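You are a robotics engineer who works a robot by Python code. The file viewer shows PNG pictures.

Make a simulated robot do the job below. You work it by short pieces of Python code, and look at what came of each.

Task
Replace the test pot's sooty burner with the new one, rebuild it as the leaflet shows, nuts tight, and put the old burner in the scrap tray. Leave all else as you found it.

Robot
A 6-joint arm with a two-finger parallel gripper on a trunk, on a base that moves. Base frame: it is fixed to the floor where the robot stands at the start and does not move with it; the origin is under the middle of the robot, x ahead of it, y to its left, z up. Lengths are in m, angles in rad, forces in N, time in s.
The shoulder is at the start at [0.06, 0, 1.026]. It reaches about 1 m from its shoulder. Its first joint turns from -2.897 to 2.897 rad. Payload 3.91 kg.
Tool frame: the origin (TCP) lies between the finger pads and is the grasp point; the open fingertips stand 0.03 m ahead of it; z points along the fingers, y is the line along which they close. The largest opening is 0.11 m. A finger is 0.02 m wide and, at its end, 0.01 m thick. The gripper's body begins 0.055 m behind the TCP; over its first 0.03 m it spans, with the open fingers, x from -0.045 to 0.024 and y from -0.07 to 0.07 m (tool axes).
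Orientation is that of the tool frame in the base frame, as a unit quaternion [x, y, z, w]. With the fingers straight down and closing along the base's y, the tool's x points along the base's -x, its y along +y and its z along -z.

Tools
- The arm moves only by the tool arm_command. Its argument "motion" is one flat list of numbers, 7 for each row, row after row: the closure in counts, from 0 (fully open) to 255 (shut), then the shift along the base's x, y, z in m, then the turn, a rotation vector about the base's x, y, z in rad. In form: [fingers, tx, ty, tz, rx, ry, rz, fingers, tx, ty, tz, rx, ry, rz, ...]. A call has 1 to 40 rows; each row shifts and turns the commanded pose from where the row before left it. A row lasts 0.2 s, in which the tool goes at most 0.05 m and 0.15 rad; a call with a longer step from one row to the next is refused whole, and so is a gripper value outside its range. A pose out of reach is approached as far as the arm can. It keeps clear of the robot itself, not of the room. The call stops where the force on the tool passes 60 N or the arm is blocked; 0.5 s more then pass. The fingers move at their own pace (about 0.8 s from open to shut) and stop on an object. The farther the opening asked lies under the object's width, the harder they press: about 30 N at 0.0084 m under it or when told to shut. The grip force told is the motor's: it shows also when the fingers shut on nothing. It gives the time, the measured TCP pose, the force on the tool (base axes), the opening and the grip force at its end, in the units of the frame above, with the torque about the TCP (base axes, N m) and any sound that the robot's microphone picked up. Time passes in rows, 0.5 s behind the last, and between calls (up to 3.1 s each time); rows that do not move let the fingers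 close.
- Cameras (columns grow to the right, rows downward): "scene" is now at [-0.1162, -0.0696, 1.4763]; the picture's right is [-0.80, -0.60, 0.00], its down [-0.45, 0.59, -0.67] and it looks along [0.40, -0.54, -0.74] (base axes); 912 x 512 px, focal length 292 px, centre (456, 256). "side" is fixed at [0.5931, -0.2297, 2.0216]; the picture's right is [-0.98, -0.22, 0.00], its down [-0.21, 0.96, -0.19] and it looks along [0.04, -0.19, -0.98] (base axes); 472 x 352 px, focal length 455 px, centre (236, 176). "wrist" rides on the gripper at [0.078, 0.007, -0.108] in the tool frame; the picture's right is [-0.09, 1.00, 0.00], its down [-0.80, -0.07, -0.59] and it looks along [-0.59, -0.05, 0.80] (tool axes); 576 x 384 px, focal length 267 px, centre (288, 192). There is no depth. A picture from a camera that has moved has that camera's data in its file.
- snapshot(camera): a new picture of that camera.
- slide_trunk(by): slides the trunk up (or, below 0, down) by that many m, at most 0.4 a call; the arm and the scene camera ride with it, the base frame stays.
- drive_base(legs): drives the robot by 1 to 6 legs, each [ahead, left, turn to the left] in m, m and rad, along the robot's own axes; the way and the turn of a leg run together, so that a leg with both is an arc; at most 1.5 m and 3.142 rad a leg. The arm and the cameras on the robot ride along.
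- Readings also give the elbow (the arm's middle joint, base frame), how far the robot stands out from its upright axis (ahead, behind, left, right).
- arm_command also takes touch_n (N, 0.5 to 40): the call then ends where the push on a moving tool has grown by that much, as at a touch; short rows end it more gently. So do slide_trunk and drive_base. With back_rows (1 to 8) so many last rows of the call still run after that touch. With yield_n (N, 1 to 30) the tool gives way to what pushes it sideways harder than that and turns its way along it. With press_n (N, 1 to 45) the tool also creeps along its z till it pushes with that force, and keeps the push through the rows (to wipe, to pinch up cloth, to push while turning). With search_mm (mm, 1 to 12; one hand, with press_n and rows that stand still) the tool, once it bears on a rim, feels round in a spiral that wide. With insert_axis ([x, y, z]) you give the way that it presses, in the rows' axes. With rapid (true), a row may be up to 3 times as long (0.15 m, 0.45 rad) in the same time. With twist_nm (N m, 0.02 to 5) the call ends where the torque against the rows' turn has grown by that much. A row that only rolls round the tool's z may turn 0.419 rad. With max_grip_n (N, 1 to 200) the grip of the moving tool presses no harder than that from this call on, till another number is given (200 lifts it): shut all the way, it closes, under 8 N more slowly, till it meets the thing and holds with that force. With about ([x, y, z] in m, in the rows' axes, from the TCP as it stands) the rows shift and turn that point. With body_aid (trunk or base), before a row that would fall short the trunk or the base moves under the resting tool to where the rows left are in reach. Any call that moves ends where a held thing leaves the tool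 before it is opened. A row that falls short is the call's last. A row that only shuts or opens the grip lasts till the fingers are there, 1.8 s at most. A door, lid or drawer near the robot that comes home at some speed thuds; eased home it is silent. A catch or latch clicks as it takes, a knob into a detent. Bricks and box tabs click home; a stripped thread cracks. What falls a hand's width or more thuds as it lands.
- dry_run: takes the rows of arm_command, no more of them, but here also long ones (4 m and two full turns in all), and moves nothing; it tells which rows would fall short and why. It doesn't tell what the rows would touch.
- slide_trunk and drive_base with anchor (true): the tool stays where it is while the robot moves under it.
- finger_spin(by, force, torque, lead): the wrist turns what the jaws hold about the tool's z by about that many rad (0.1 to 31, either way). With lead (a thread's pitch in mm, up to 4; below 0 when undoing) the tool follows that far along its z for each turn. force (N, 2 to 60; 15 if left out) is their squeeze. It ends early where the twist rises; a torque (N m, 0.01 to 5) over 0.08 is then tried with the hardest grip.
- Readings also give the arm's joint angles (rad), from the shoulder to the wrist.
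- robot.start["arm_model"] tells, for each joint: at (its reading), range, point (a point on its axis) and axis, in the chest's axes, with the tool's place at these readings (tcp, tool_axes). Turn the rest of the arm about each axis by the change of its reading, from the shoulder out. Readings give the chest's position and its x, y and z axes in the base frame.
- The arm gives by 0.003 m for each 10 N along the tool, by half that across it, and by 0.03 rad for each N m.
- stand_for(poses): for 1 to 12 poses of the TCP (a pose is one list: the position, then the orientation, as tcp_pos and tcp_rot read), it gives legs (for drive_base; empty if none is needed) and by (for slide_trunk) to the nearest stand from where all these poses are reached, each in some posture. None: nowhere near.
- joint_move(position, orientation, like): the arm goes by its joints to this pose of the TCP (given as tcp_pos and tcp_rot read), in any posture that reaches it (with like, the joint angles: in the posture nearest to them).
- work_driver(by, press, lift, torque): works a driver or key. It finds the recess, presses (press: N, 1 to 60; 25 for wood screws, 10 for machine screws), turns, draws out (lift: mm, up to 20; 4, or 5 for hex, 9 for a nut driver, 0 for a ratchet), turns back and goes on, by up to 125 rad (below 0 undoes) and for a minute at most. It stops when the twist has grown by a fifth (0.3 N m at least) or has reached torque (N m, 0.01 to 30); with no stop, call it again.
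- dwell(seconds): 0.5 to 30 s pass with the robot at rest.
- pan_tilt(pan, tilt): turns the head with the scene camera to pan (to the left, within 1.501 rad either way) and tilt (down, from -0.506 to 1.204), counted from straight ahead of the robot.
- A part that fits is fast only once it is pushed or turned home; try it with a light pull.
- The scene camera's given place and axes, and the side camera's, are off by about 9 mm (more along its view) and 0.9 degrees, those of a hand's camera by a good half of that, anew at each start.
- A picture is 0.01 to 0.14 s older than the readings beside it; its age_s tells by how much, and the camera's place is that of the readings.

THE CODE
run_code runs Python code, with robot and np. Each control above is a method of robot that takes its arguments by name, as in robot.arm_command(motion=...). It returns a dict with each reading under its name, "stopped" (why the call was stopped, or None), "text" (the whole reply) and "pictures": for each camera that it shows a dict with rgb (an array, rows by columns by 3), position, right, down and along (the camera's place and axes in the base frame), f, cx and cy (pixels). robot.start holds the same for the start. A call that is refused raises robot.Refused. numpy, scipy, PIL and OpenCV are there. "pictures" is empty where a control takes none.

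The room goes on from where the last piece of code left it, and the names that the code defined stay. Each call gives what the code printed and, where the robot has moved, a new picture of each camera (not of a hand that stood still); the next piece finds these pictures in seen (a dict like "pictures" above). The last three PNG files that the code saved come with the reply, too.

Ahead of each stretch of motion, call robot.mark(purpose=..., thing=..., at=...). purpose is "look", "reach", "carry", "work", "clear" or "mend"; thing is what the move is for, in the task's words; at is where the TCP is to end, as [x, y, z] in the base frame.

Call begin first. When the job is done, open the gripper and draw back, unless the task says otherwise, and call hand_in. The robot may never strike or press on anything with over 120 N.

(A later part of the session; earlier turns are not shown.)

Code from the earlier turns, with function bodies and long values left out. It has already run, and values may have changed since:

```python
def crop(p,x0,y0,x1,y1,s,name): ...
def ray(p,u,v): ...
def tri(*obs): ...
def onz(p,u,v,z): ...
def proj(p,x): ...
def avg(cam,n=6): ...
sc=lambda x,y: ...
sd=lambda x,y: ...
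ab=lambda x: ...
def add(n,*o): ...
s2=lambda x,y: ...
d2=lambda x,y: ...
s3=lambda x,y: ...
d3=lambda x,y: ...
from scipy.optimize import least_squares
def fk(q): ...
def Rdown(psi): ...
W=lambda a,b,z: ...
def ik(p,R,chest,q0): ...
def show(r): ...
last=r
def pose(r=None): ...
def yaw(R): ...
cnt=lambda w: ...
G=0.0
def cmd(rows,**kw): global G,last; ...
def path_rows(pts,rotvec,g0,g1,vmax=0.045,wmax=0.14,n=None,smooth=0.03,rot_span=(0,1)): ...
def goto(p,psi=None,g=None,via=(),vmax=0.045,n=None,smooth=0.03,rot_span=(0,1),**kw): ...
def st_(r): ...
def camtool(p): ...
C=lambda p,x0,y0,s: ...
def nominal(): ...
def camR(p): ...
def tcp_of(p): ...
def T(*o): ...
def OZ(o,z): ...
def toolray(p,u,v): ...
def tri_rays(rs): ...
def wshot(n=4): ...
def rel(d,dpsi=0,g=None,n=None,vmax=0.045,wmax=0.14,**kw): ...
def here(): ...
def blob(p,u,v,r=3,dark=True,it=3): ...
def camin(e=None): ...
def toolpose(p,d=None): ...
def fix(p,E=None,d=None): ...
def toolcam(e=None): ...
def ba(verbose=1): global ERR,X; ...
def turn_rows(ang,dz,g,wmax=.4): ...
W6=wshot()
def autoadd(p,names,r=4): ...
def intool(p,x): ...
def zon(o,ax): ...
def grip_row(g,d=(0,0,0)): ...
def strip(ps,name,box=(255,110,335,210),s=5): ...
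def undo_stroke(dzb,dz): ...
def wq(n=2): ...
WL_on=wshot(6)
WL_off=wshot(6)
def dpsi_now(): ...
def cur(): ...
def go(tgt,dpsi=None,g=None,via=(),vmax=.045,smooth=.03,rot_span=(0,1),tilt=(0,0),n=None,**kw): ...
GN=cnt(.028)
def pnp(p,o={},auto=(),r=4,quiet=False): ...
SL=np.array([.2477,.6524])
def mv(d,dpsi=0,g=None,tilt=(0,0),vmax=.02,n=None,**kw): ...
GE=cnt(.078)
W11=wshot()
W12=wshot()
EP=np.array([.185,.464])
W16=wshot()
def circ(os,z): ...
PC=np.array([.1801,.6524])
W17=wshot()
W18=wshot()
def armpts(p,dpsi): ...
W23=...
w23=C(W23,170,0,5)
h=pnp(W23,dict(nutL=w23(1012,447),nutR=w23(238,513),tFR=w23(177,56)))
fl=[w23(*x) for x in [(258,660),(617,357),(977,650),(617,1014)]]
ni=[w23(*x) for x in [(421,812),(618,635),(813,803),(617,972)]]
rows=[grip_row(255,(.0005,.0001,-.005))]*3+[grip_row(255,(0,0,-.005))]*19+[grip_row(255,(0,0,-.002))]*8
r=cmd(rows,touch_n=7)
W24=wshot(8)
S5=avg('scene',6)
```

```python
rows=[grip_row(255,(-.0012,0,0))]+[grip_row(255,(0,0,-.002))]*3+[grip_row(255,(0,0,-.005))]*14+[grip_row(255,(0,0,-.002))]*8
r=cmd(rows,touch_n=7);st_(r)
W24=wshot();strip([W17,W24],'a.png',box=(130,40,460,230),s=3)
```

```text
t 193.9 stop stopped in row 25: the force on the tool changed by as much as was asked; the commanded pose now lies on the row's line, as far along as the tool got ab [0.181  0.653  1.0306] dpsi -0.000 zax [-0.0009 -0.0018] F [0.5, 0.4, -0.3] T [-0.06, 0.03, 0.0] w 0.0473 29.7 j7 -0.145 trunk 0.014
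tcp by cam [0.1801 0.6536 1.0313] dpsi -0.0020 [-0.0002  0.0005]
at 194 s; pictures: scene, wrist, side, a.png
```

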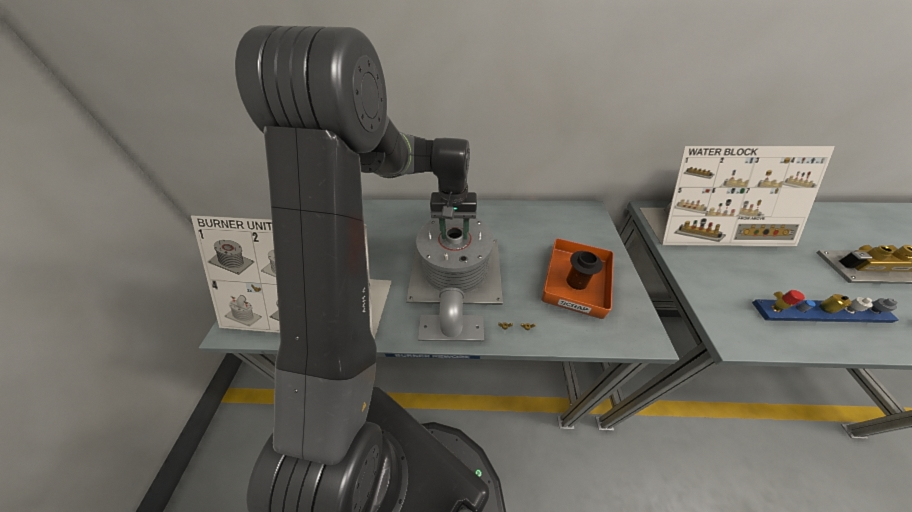

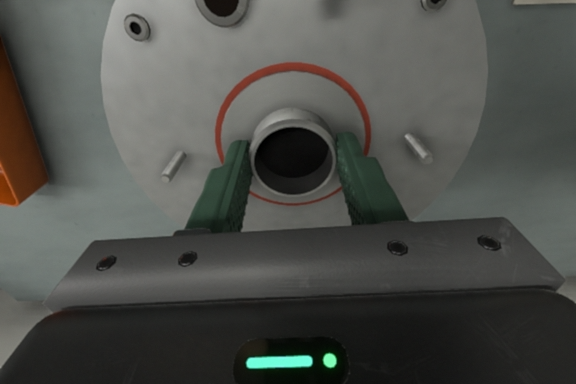

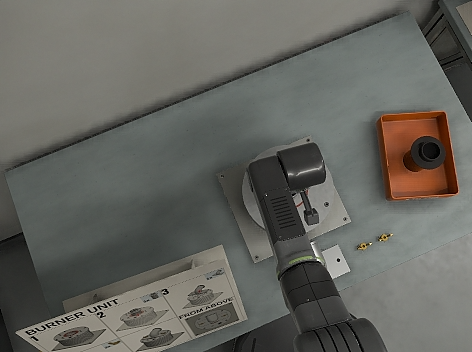

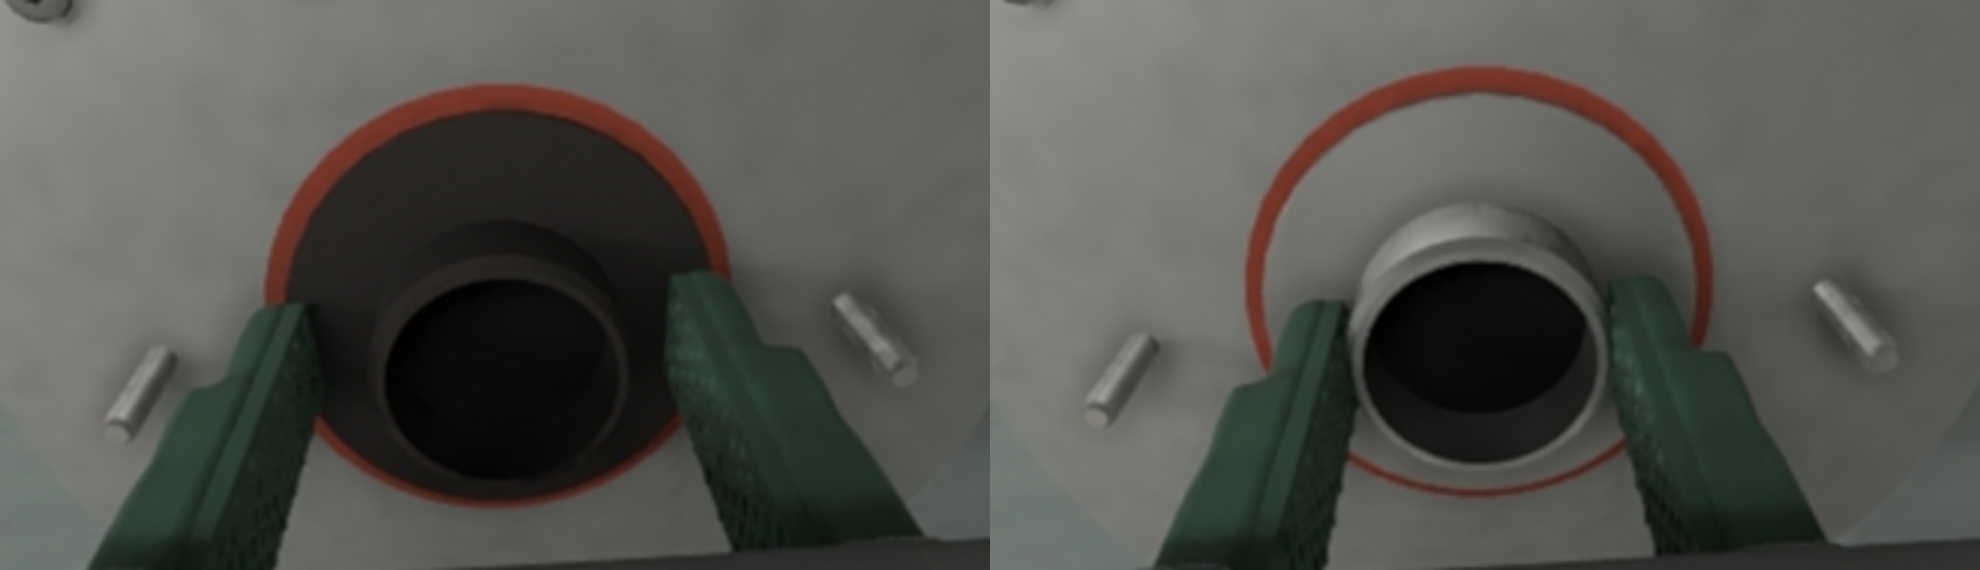

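```python
r=cmd([grip_row(255,(0,0,-.002))]);st_(r)
robot.mark(purpose='clear',thing='new burner',at=list(map(float,W(*PC,1.08))))
r=cmd([grip_row(GE,(0,0,.0015)),grip_row(GE)])
robot.mark(purpose='reach',thing='elbow with its plate',at=list(map(float,W(*EP,.904))))
go((.1842,.4636,.992),0,via=[(*PC,1.085),(.184,.4636,1.085)],smooth=.03)
W25=wshot();crop(W25,130,0,460,235,4,'a.png')
```

```text
t 194.2 stop None ab [0.1812 0.653  1.0306] dpsi -0.000 zax [-0.0009 -0.0018] F [-0.3, -0.4, 5.0] T [-0.18, 0.22, -0.03] w 0.0473 29.9 j7 -0.143 trunk 0.014
t 197.5 stop None ab [0.1835 0.4624 0.9919] dpsi -0.000 zax [-0.0009 -0.0018] F [-0.3, 0.5, -0.6] T [0.02, 0.05, -0.02] w 0.0782 0.1 j7 -0.215 trunk 0.014
tcp by cam [0.1819 0.4635 0.9921] dpsi -0.0011 [-0.001   0.0009]
at 198 s; pictures: scene, wrist, side, a.png
```

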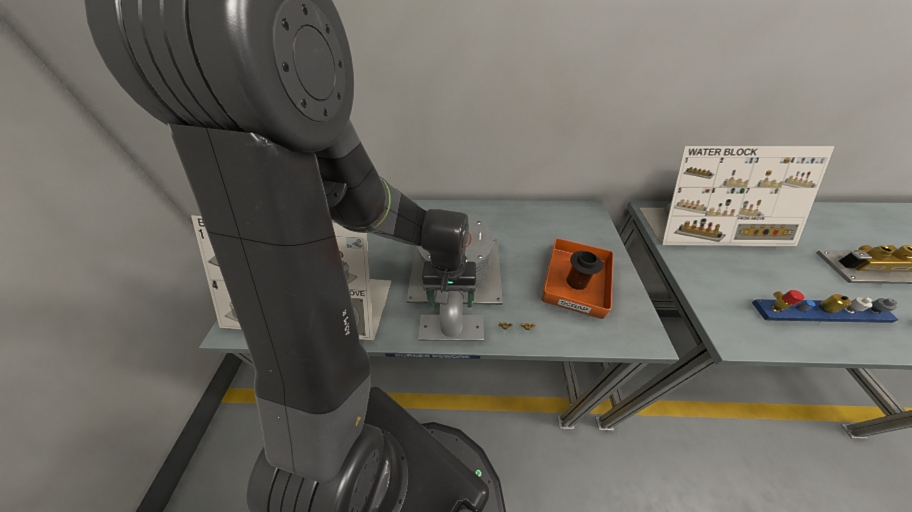

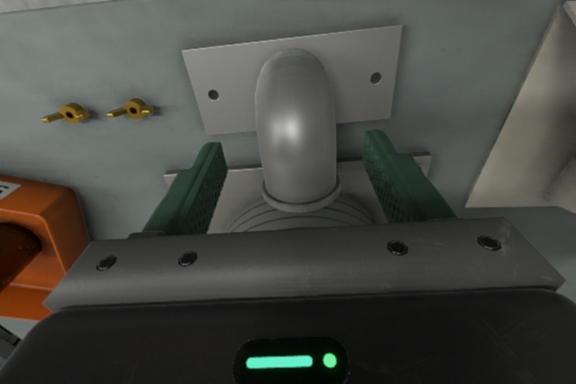

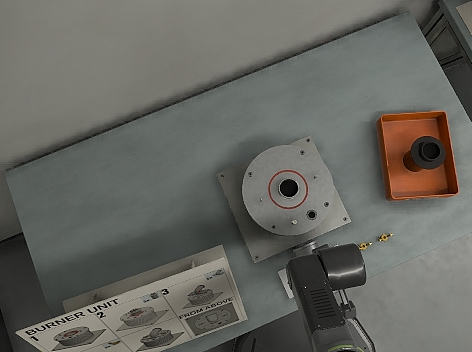

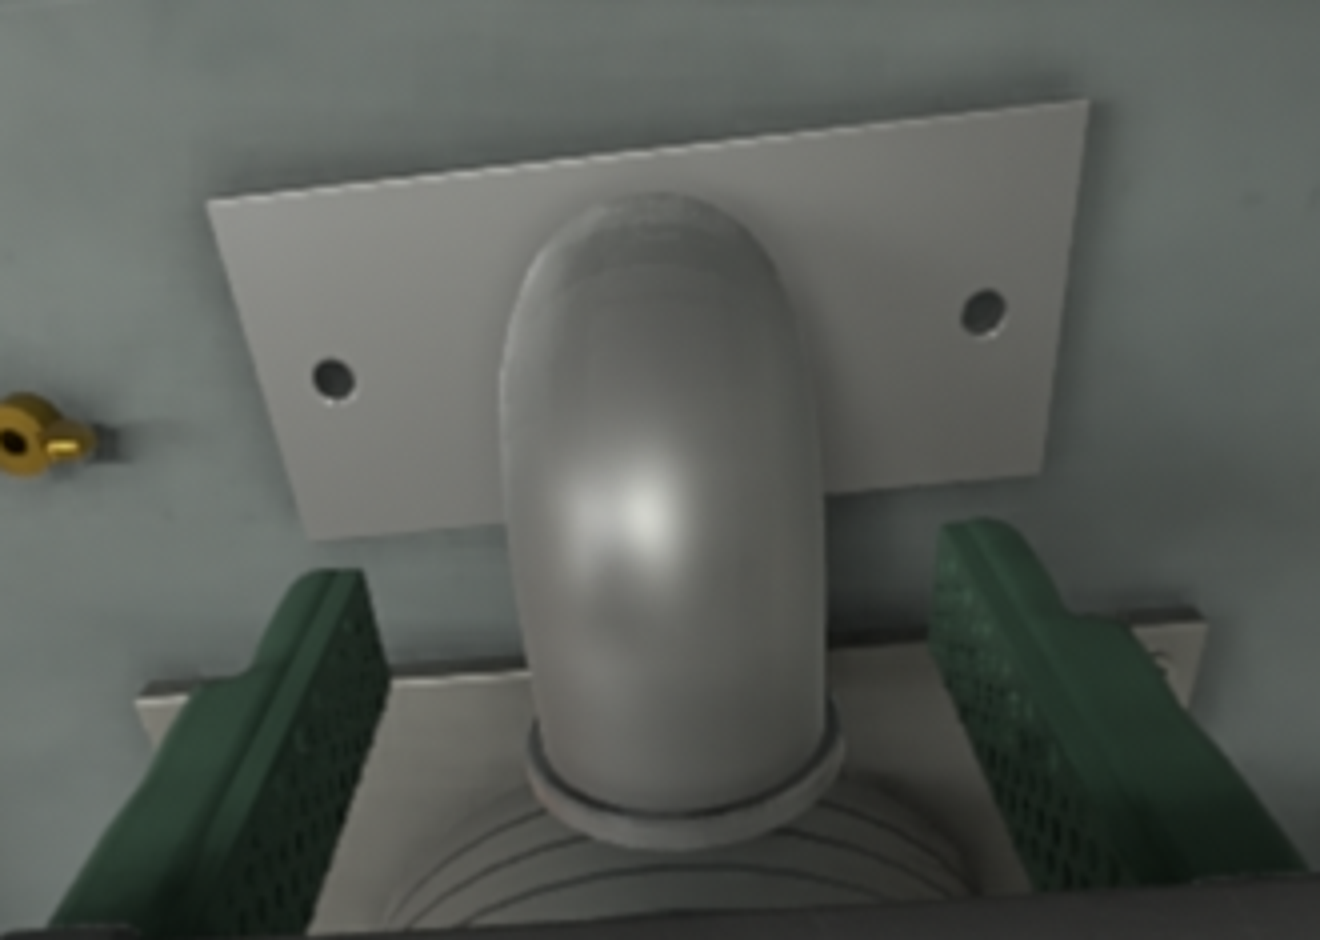

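```python
w25=C(W25,130,0,4)
for z in (.865,.867):
    a_,b_=OZ(w25(984,313),z),OZ(w25(335,381),z);print(a_,b_,np.linalg.norm(a_-b_))
ec=(a_+b_)/2;ey=-np.arctan2((a_-b_)[1],(a_-b_)[0]);print(ec,ey)
h=ab(toolpose(W25)[0]);h=(h+ab(pose()[0]))/2
mv(np.array([ec[0]+.0008,ec[1]+.0105,.9050])-h,dpsi=ey,vmax=.025)
W26=wshot();strip([W12,W26],'a.png',box=(110,20,480,220),s=2)
```

```text
[0.2527 0.4524 0.865 ] [0.115  0.4551 0.865 ] 0.13771492174452896
[0.2521 0.4519 0.867 ] [0.1156 0.4545 0.867 ] 0.13653905228056662
[0.1839 0.4532 0.867 ] 0.01897331019450303
t 199.1 stop None ab [0.1845 0.4629 0.905 ] dpsi 0.017 zax [ 0.0027 -0.0036] F [0.4, 0.1, 0.5] T [-0.02, -0.01, -0.02] w 0.0782 0.1 j7 -0.234 trunk 0.014
tcp by cam [0.1854 0.4627 0.9051] dpsi 0.0183 [ 0.0051 -0.0039]
at 199 s; pictures: scene, wrist, side, a.png
```

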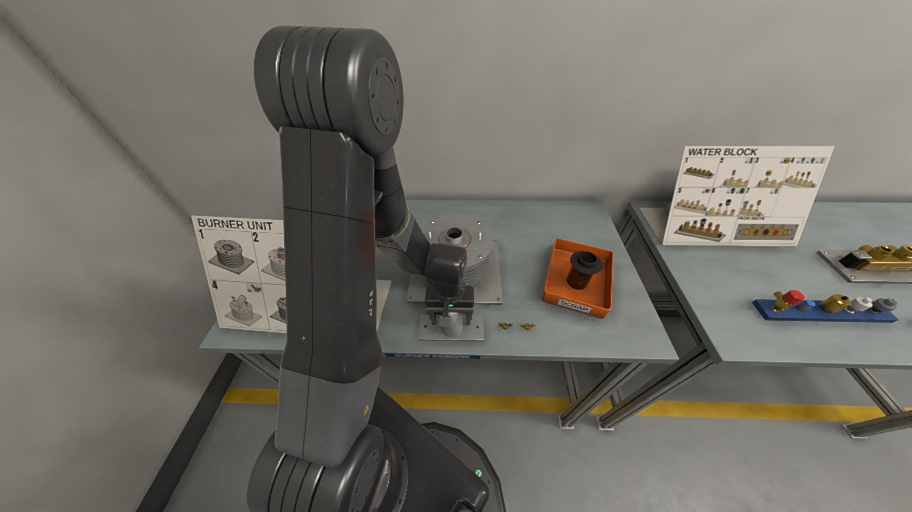

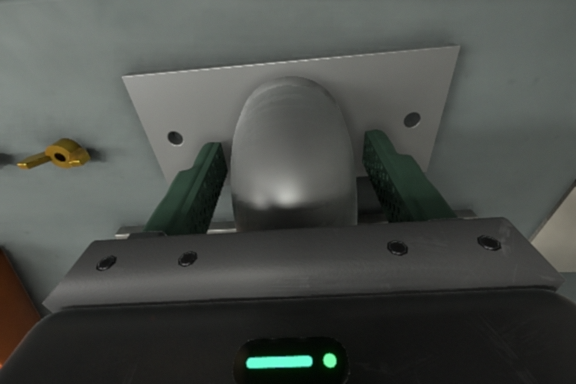

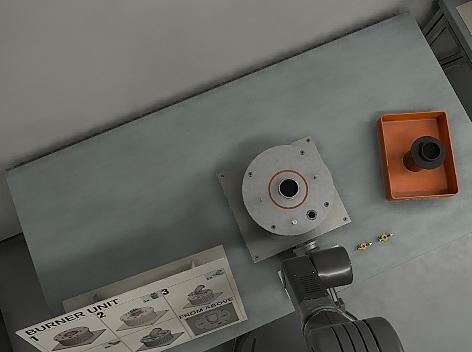

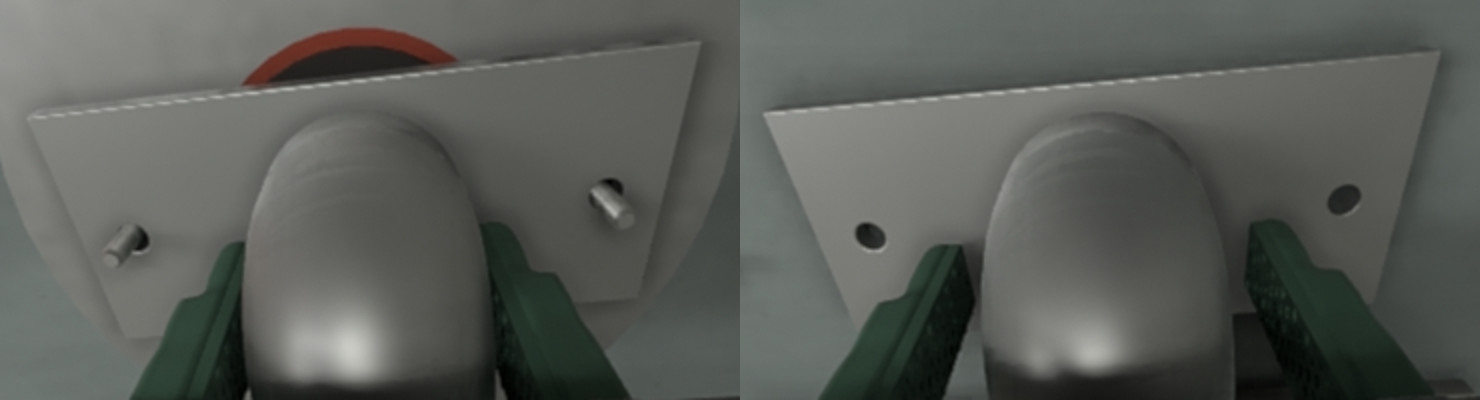

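```python
robot.mark(purpose='carry',thing='elbow with its plate',at=list(map(float,W(.1803,.6628,1.043))))
r=cmd([grip_row(255,(-.0006,0,0)),grip_row(255)]);st_(r)
if .054<r['grip_width']<.061:
    go((.1803,.6626,1.073),0,via=[(.184,.463,1.10),(.1803,.6626,1.10)],smooth=.025,vmax=.04)
    W27=wshot(6);crop(W27,90,0,500,240,3.6,'a.png')
    S6=avg('scene',4);S6['cam']='scene';crop(S6,410,205,505,275,12,'b.png')
    for n in ['nutL','nutR','tFR','tFL','sight']: print(n,(proj(fix(W27),X[n])-[90,0])*3.6)
```

```text
t 200.8 stop None ab [0.1846 0.4633 0.9047] dpsi 0.017 zax [ 0.0045 -0.    ] F [0.2, -0.1, 0.5] T [0.03, -0.01, -0.05] w 0.0578 29.9 j7 -0.236 trunk 0.014
t 203.8 stop None ab [0.1787 0.6636 1.0733] dpsi 0.000 zax [ 0.0035 -0.0018] F [-0.5, 0.0, -3.3] T [0.02, 0.02, -0.01] w 0.0578 30.3 j7 -0.148 trunk 0.014
tcp by cam [0.1805 0.6644 1.0718] dpsi -0.0007 [ 0.0056 -0.0001]
nutL [1123.0316  392.0461]
nutR [332.2911 454.5618]
tFR [249.0144 -12.768 ]
tFL [1134.5668 -114.6898]
sight [ 502.2373 -122.1849]
at 204 s; pictures: scene, wrist, side, a.png, b.png
```

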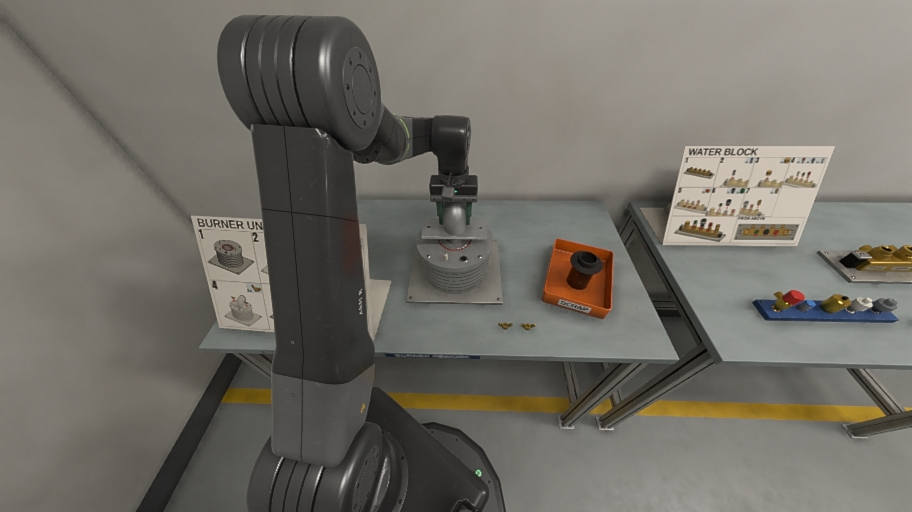

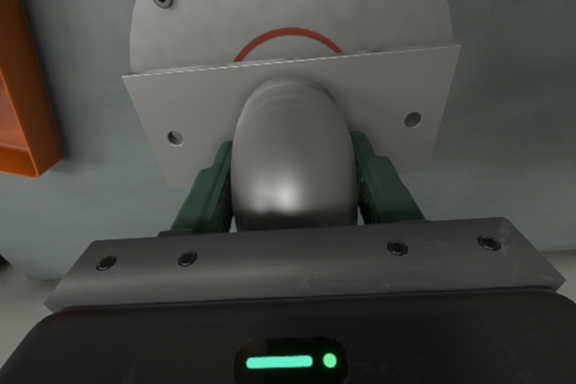

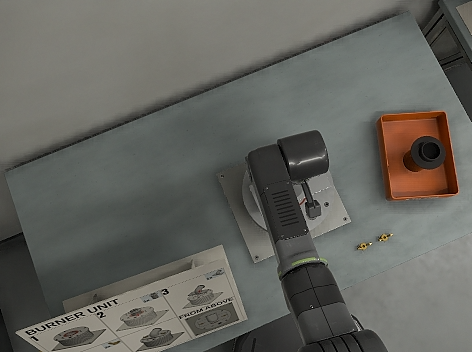

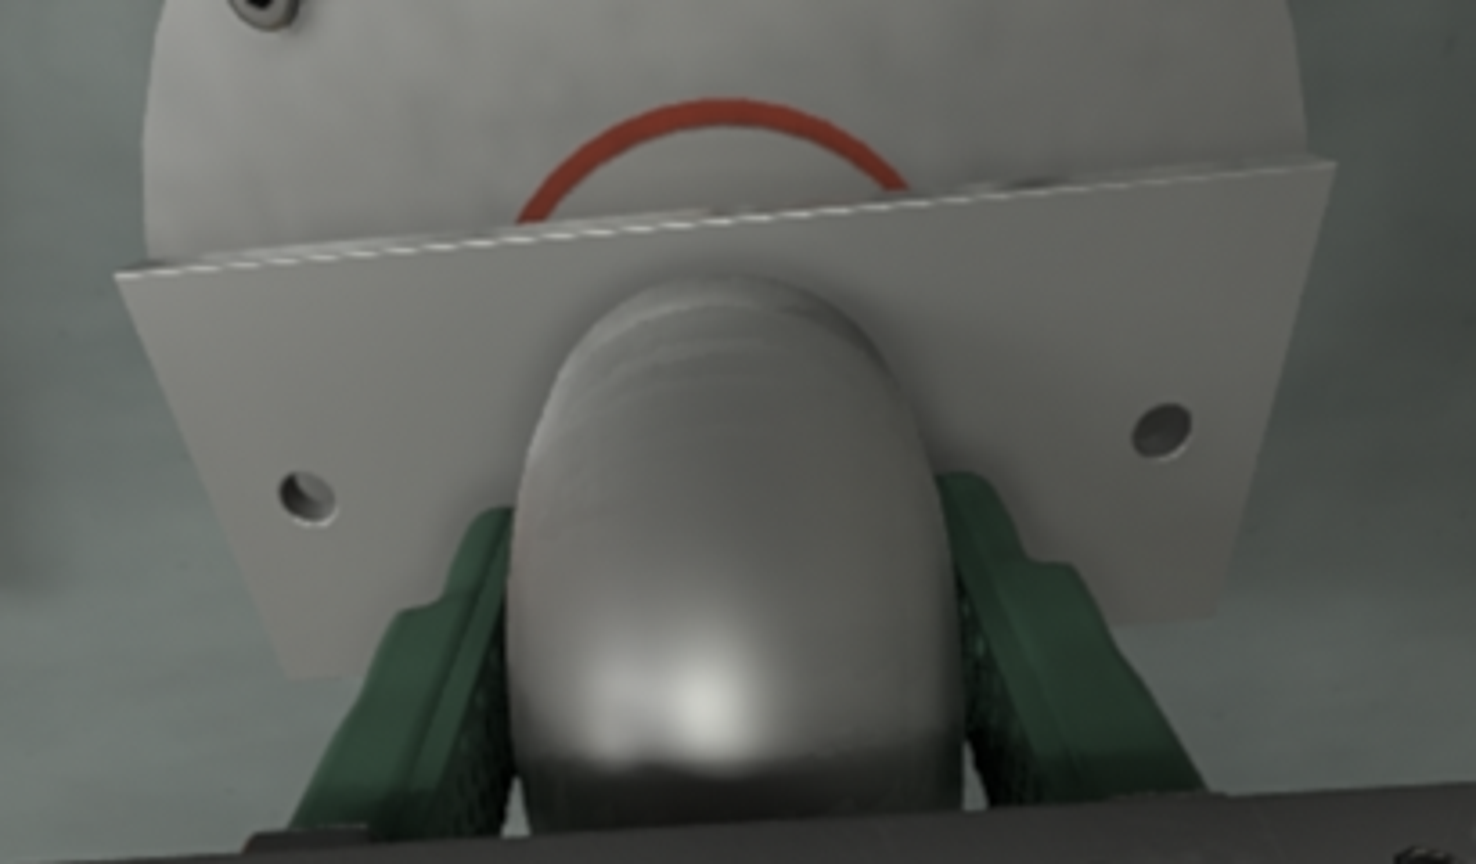

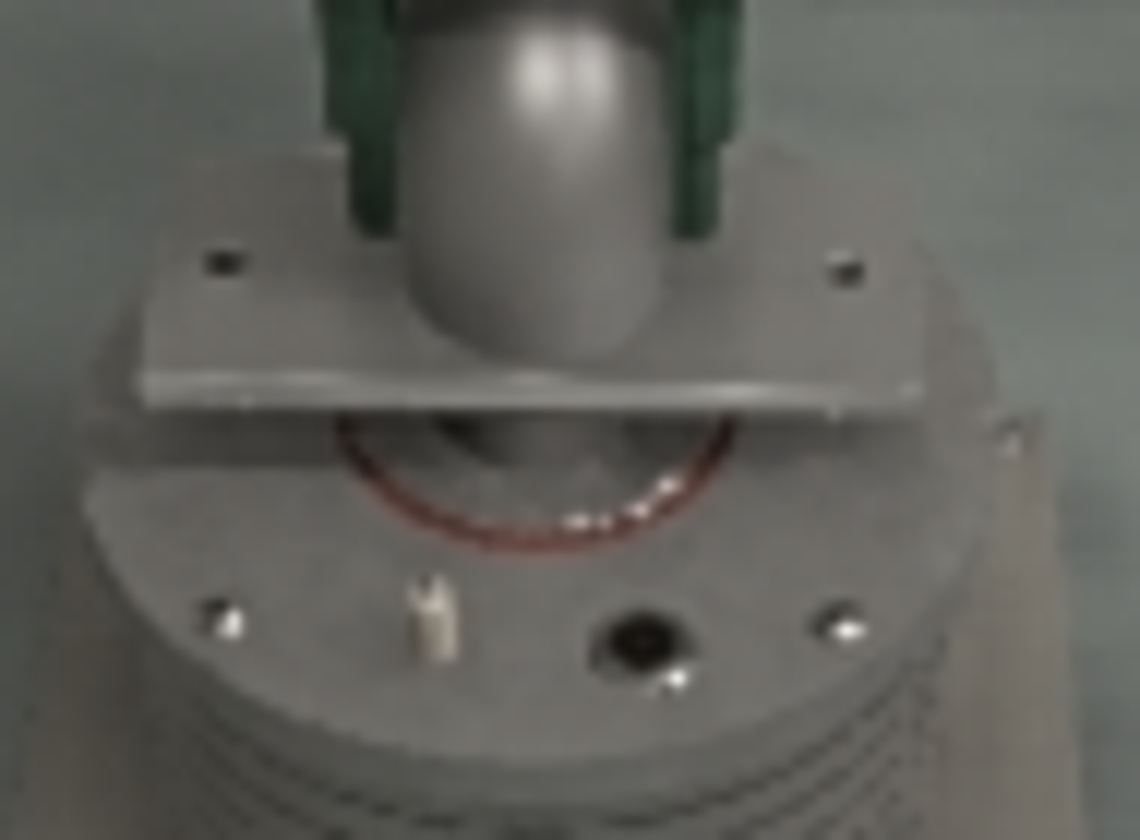

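```python
from scipy.ndimage import map_coordinates
def gasket_edge(p,amax=40):
    im=p['rgb'].astype(float);red=(im[...,0]-im[...,1]);out=[]
    for t in np.radians(np.arange(-amax,amax+1,4)):
        rs=np.linspace(.050,.040,101);uv=proj(fix(p),np.array([W(.1799+r_*np.sin(t),.6526-r_*np.cos(t),.994) for r_ in rs]))
        v=map_coordinates(red,[uv[:,1]-.5,uv[:,0]-.5],order=1);thr=(v.max()+v[0])/2;i=np.argmax(v>thr);out.append((p,*uv[i]))
    return out
def gasket_off(p,amax=40):
    P_=np.array([OZ(o,.994)[:2] for o in gasket_edge(p,amax)])
    s=least_squares(lambda c:np.linalg.norm(P_-c,axis=1)-.0457,[.18,.6526]);return s.x,np.abs(s.fun).max()
w12=C(W12,90,0,3.6);pnp(W12,dict(nutL=w12(1196,467),nutR=w12(272,540),tFR=w12(167,0)))
print(gasket_off(W11,32),gasket_off(W12,32),gasket_off(W16),gasket_off(W23))
print('W12 studs',OZ(w12(1196,467),1.0195),OZ(w12(272,540),1.0195),'holes',OZ(w12(1163,420),1.0045),OZ(w12(314,501),1.0045))
w27=C(W27,90,0,3.6)
g,e=gasket_off(W27);print('now',g,e)
for z in (1.033,1.035):
    a_,b_=OZ(w27(1162,431),z),OZ(w27(308,498),z);print(a_,b_,np.linalg.norm(a_-b_),(a_+b_)[:2]/2-g)
```

```text
pnp [0.1805 0.6639 1.0424] dpsi -0.0053 [-0.004   0.0001] d [-0.0007 -0.0009 -0.0006  0.002  -0.0005 -0.0038] res px [-0.1  0.5  0.4 -0.5 -0.3 -0. ]
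(array([0.1798, 0.6524]), np.float64(9.080419196931533e-05)) (array([0.1801, 0.6523]), np.float64(0.0001240336038668896)) (array([0.1801, 0.6529]), np.float64(0.00010130038444755574)) (array([0.18  , 0.6529]), np.float64(0.00011955346137822176))
W12 studs [0.2478 0.6522 1.0195] [0.1117 0.6526 1.0195] holes [0.2484 0.6511 1.0045] [0.1127 0.6535 1.0045]
now [0.1808 0.6531] 0.00011474812059262401
[0.2496 0.654  1.033 ] [0.1118 0.654  1.033 ] 0.1378131275630087 [-0.0001  0.0009]
[0.2487 0.6531 1.035 ] [0.1128 0.6531 1.035 ] 0.13591923804669567 [-0.0001  0.0001]
at 204 s; pictures: none, as the robot has not moved
```

```python
r=cmd([grip_row(255,(0,0,-.002))]*18,touch_n=7);st_(r)
W28=wshot();crop(W28,90,0,500,240,3.6,'a.png')
```

```text
t 208.1 stop stopped in row 18: the force on the tool changed by as much as was asked; the commanded pose now lies on the row's line, as far along as the tool got ab [0.1817 0.6634 1.0424] dpsi 0.000 zax [ 0.0035 -0.0018] F [-0.4, 0.3, -2.9] T [0.02, 0.03, -0.01] w 0.0578 30.5 j7 -0.147 trunk 0.014
tcp by cam [0.1804 0.6632 1.0424] dpsi -0.0010 [ 0.0053 -0.0015]
at 208 s; pictures: scene, wrist, side, a.png
```

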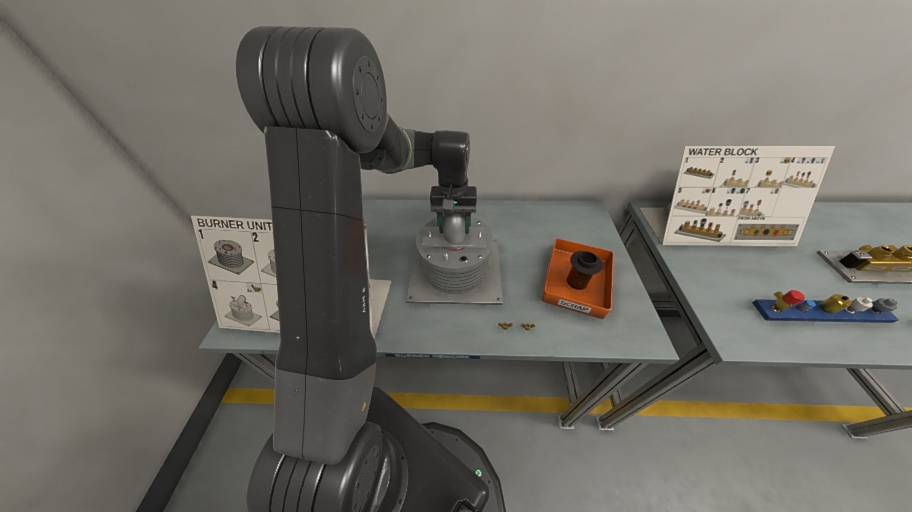

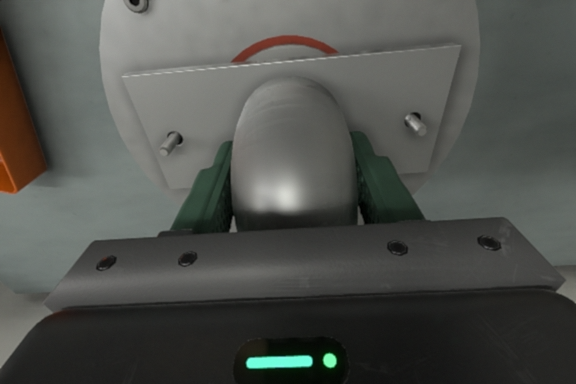

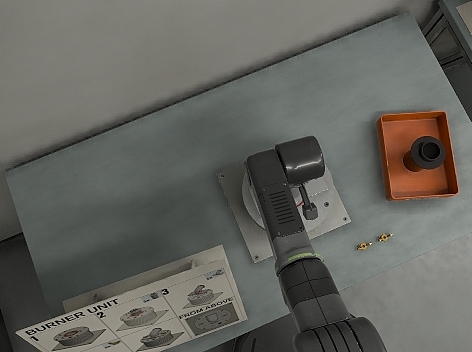

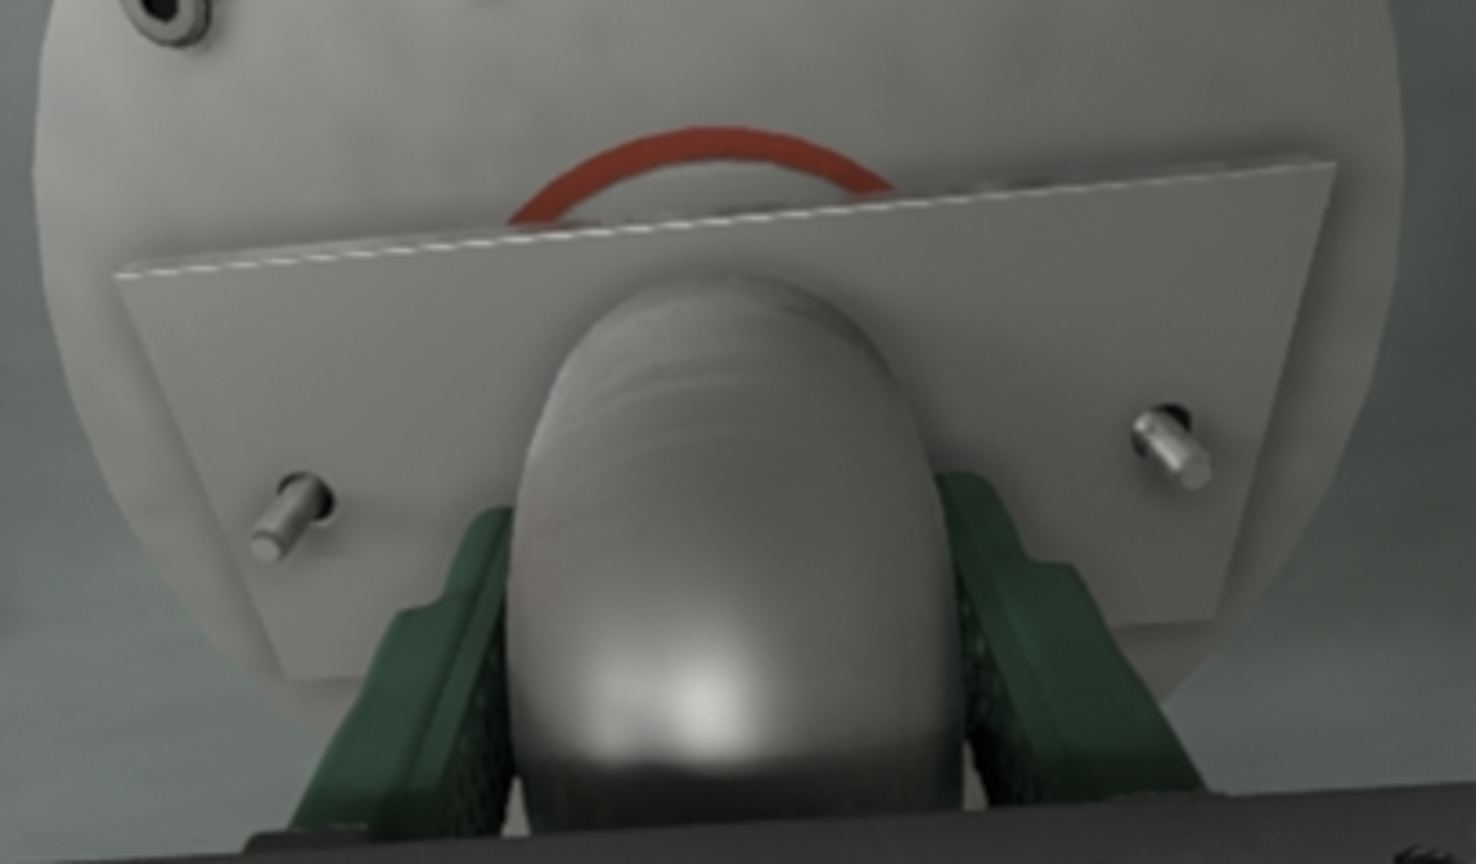

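```python
r=cmd([grip_row(255,(-.0006,.0004,0)),grip_row(255,(0,0,-.0025))]);st_(r)
robot.mark(purpose='clear',thing='elbow with its plate',at=list(map(float,W(.18,.66,1.13))))
r=cmd([grip_row(GE,(0,0,.0015)),grip_row(GE)]);W29=wshot()
robot.mark(purpose='reach',thing='left wing nut',at=list(map(float,W(.0442,.4606,.892))))
p0=cur()
rows=path_rows([p0,W(.18,.655,1.125),W(.16,.56,1.125),W(.05,.462,1.04),W(.0442,.4606,.97),W(.0442,.4606,.922)],np.array([0,.002,np.pi/2-dpsi_now()]),G,G,rot_span=(.25,.9),wmax=.148)
for i,row in enumerate(rows):
    if i>=len(rows)//2: row[0]=GN
r=cmd(rows);st_(r)
W30=wshot();crop(W30,250,85,340,185,10,'a.png');crop(W29,90,0,500,240,2.5,'b.png')
```

```text
t 208.7 stop None ab [0.1809 0.6641 1.0415] dpsi 0.000 zax [ 0.0035 -0.0018] F [0.2, -0.7, 3.6] T [0.03, 0.05, 0.01] w 0.0578 29.8 j7 -0.145 trunk 0.014
tcp by cam [0.1801 0.6647 1.0402] dpsi 0.0017 [ 0.0042 -0.0001]
t 214.4 stop None ab [0.0471 0.4604 0.9212] dpsi 1.569 zax [0.0032 0.0031] F [-0.6, 0.1, -0.3] T [0.02, 0.03, 0.01] w 0.0278 0.0 j7 -2.11 trunk 0.014
tcp by cam [0.0453 0.461  0.9211] dpsi 1.5678 [0.0015 0.0008]
at 214 s; pictures: scene, wrist, side, a.png, b.png
```

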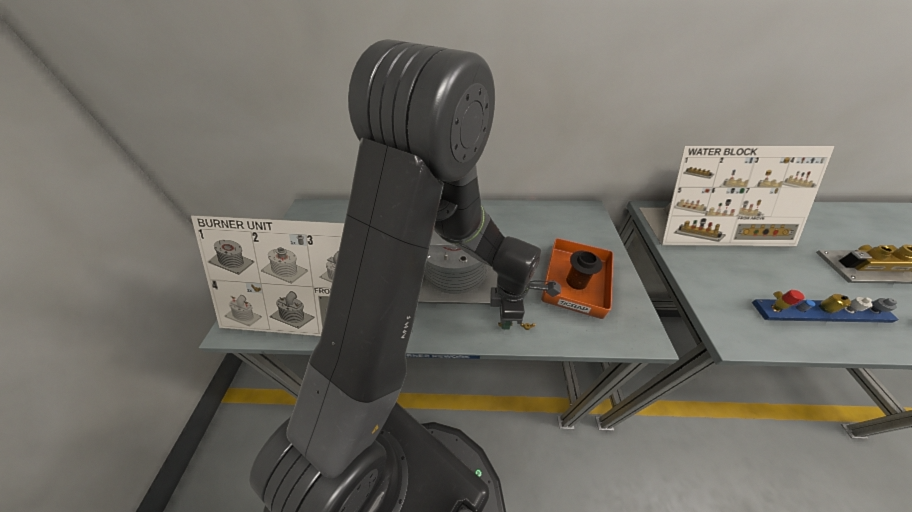

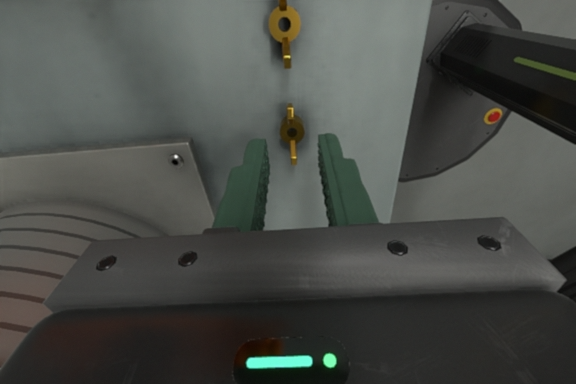

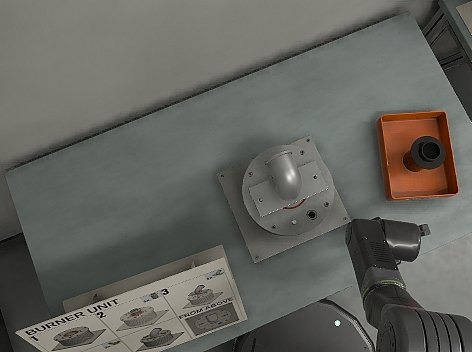

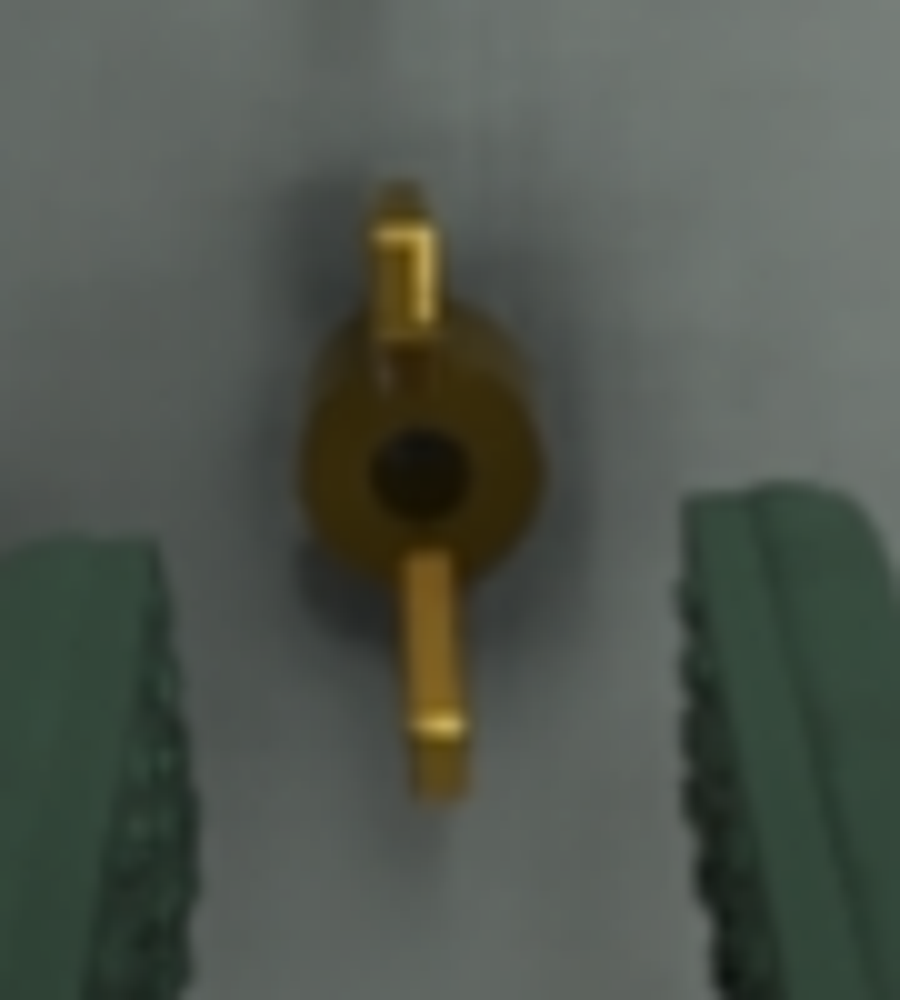

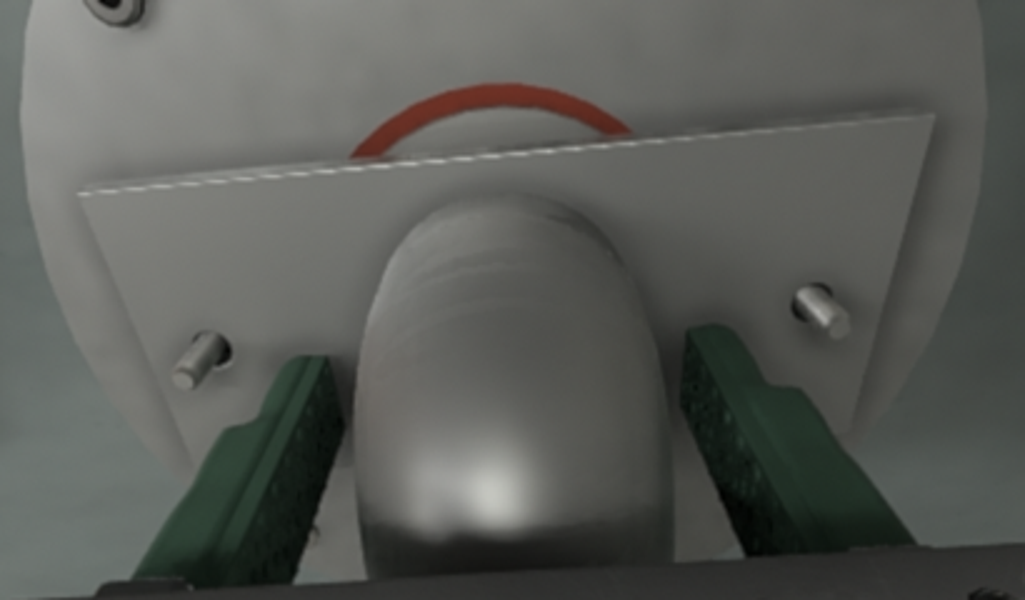

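```python
n_=OZ((W30,250+42.1,85+47.3),.8695);h=ab(toolpose(W30)[0]);print(n_,h)
for z in (.0215,.0225):
    for x in (-.001,0,.001): print(x,z,proj(toolcam(),np.array([x,0,z])))
mv(np.r_[n_[:2],.8922]-h,vmax=.01)
W31=wshot();crop(W31,260,115,330,205,10,'a.png')
```

```text
[0.0426 0.4612 0.8695] [0.0451 0.4611 0.9215]
-0.001 0.0215 [293.2333 161.7172]
0 0.0215 [293.1065 160.1458]
0.001 0.0215 [292.9786 158.5614]
-0.001 0.0225 [293.2125 160.7963]
0 0.0225 [293.0862 159.2296]
0.001 0.0225 [292.9589 157.6501]
t 215.6 stop None ab [0.0425 0.4614 0.8909] dpsi 1.569 zax [0.0032 0.0031] F [-0.5, -0.3, -0.1] T [-0.03, 0.01, 0.01] w 0.0278 0.0 j7 -2.117 trunk 0.014
tcp by cam [0.0425 0.4605 0.8938] dpsi 1.5687 [0.0021 0.0032]
at 216 s; pictures: scene, wrist, side, a.png
```

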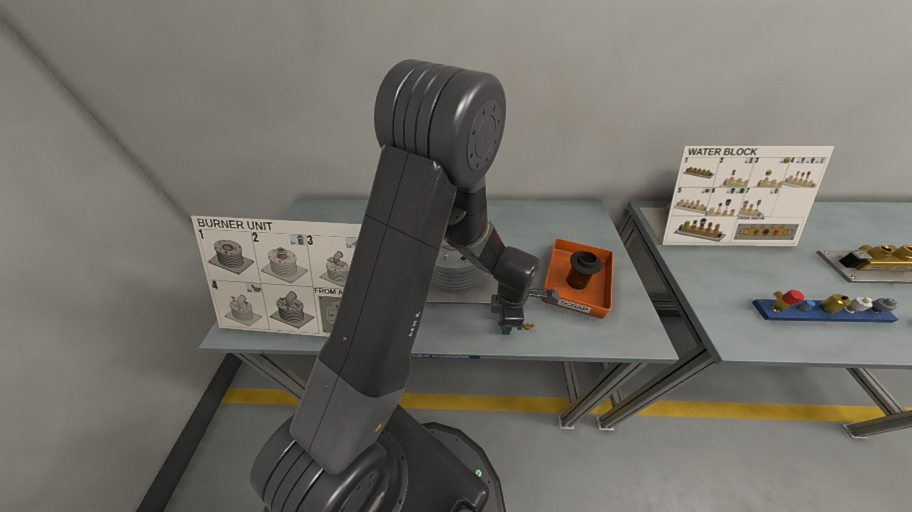

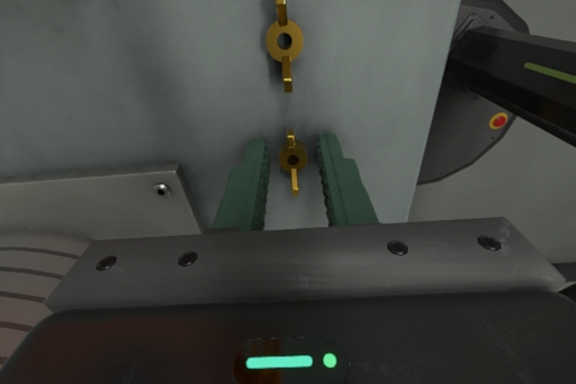

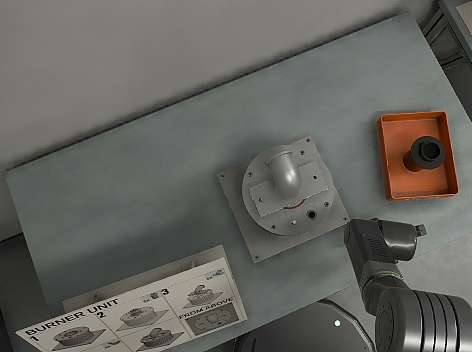

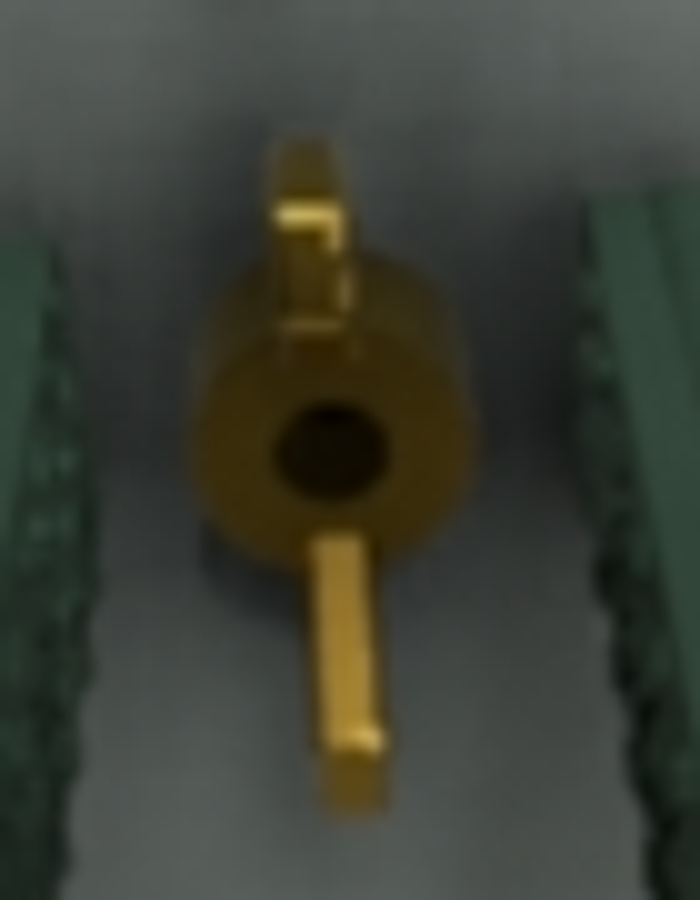

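```python
robot.mark(purpose='carry',thing='left wing nut',at=list(map(float,W(*SL,1.04))))
r=cmd([grip_row(255),grip_row(255)]);st_(r);W32=wshot()
if .013<r['grip_width']<.017:
    go((*SL,1.056),np.pi/2,via=[(.0426,.461,.97),(.12,.47,1.06),(.243,.56,1.085),(*SL,1.085)],smooth=.02,vmax=.04,tilt=(-.002,.002))
    W33=wshot(6);strip([W32,W33,WL_off],'a.png',box=(260,105,330,205),s=8)
    h=pnp(W33,auto=['tFL','tBL'],r=4)
    for p in (WL_on,WL_off,W6): pnp(p,auto=['tFL','tBL'],r=4)
```

```text
t 216.6 stop None ab [0.0426 0.4615 0.8907] dpsi 1.569 zax [0.0032 0.0031] F [-0.1, -0.2, 0.2] T [-0.01, 0.0, -0.01] w 0.0147 30.2 j7 -2.119 trunk 0.014
tcp by cam [0.0426 0.4606 0.8936] dpsi 1.5687 [0.0026 0.0041]
t 220.3 stop None ab [0.2461 0.651  1.0559] dpsi 1.569 zax [0.0007 0.0044] F [0.3, 0.9, 0.7] T [0.0, 0.0, 0.01] w 0.0147 29.6 j7 -1.597 trunk 0.014
tcp by cam [0.2467 0.6506 1.0564] dpsi 1.5677 [0.0018 0.0053]
pnp [0.2455 0.6501 1.0565] dpsi 1.5676 [0.0003 0.0045] d [-0.0012 -0.0002 -0.0004 -0.0002  0.0002  0.0005] res px [ 0.  -0.1  0.   0. ]
pnp [0.2477 0.6528 1.0443] dpsi 1.5680 [0.002 0.007] d [-0.0003 -0.0014 -0.0016 -0.0003  0.0001 -0.0002] res px [-0.1 -0.   0.  -0.1]
pnp [0.2466 0.653  1.0585] dpsi 1.5733 [0.0028 0.005 ] d [-0.001   0.0012 -0.0006  0.0004  0.0003  0.0001] res px [ 0.  -0.   0.1 -0. ]
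pnp [0.2486 0.6527 1.0358] dpsi 1.5718 [0.0027 0.0014] d [-0.0001  0.0008  0.0001  0.0003  0.0002 -0.0004] res px [ 0.   0.1  0.  -0. ]
at 220 s; pictures: scene, wrist, side, a.png
```

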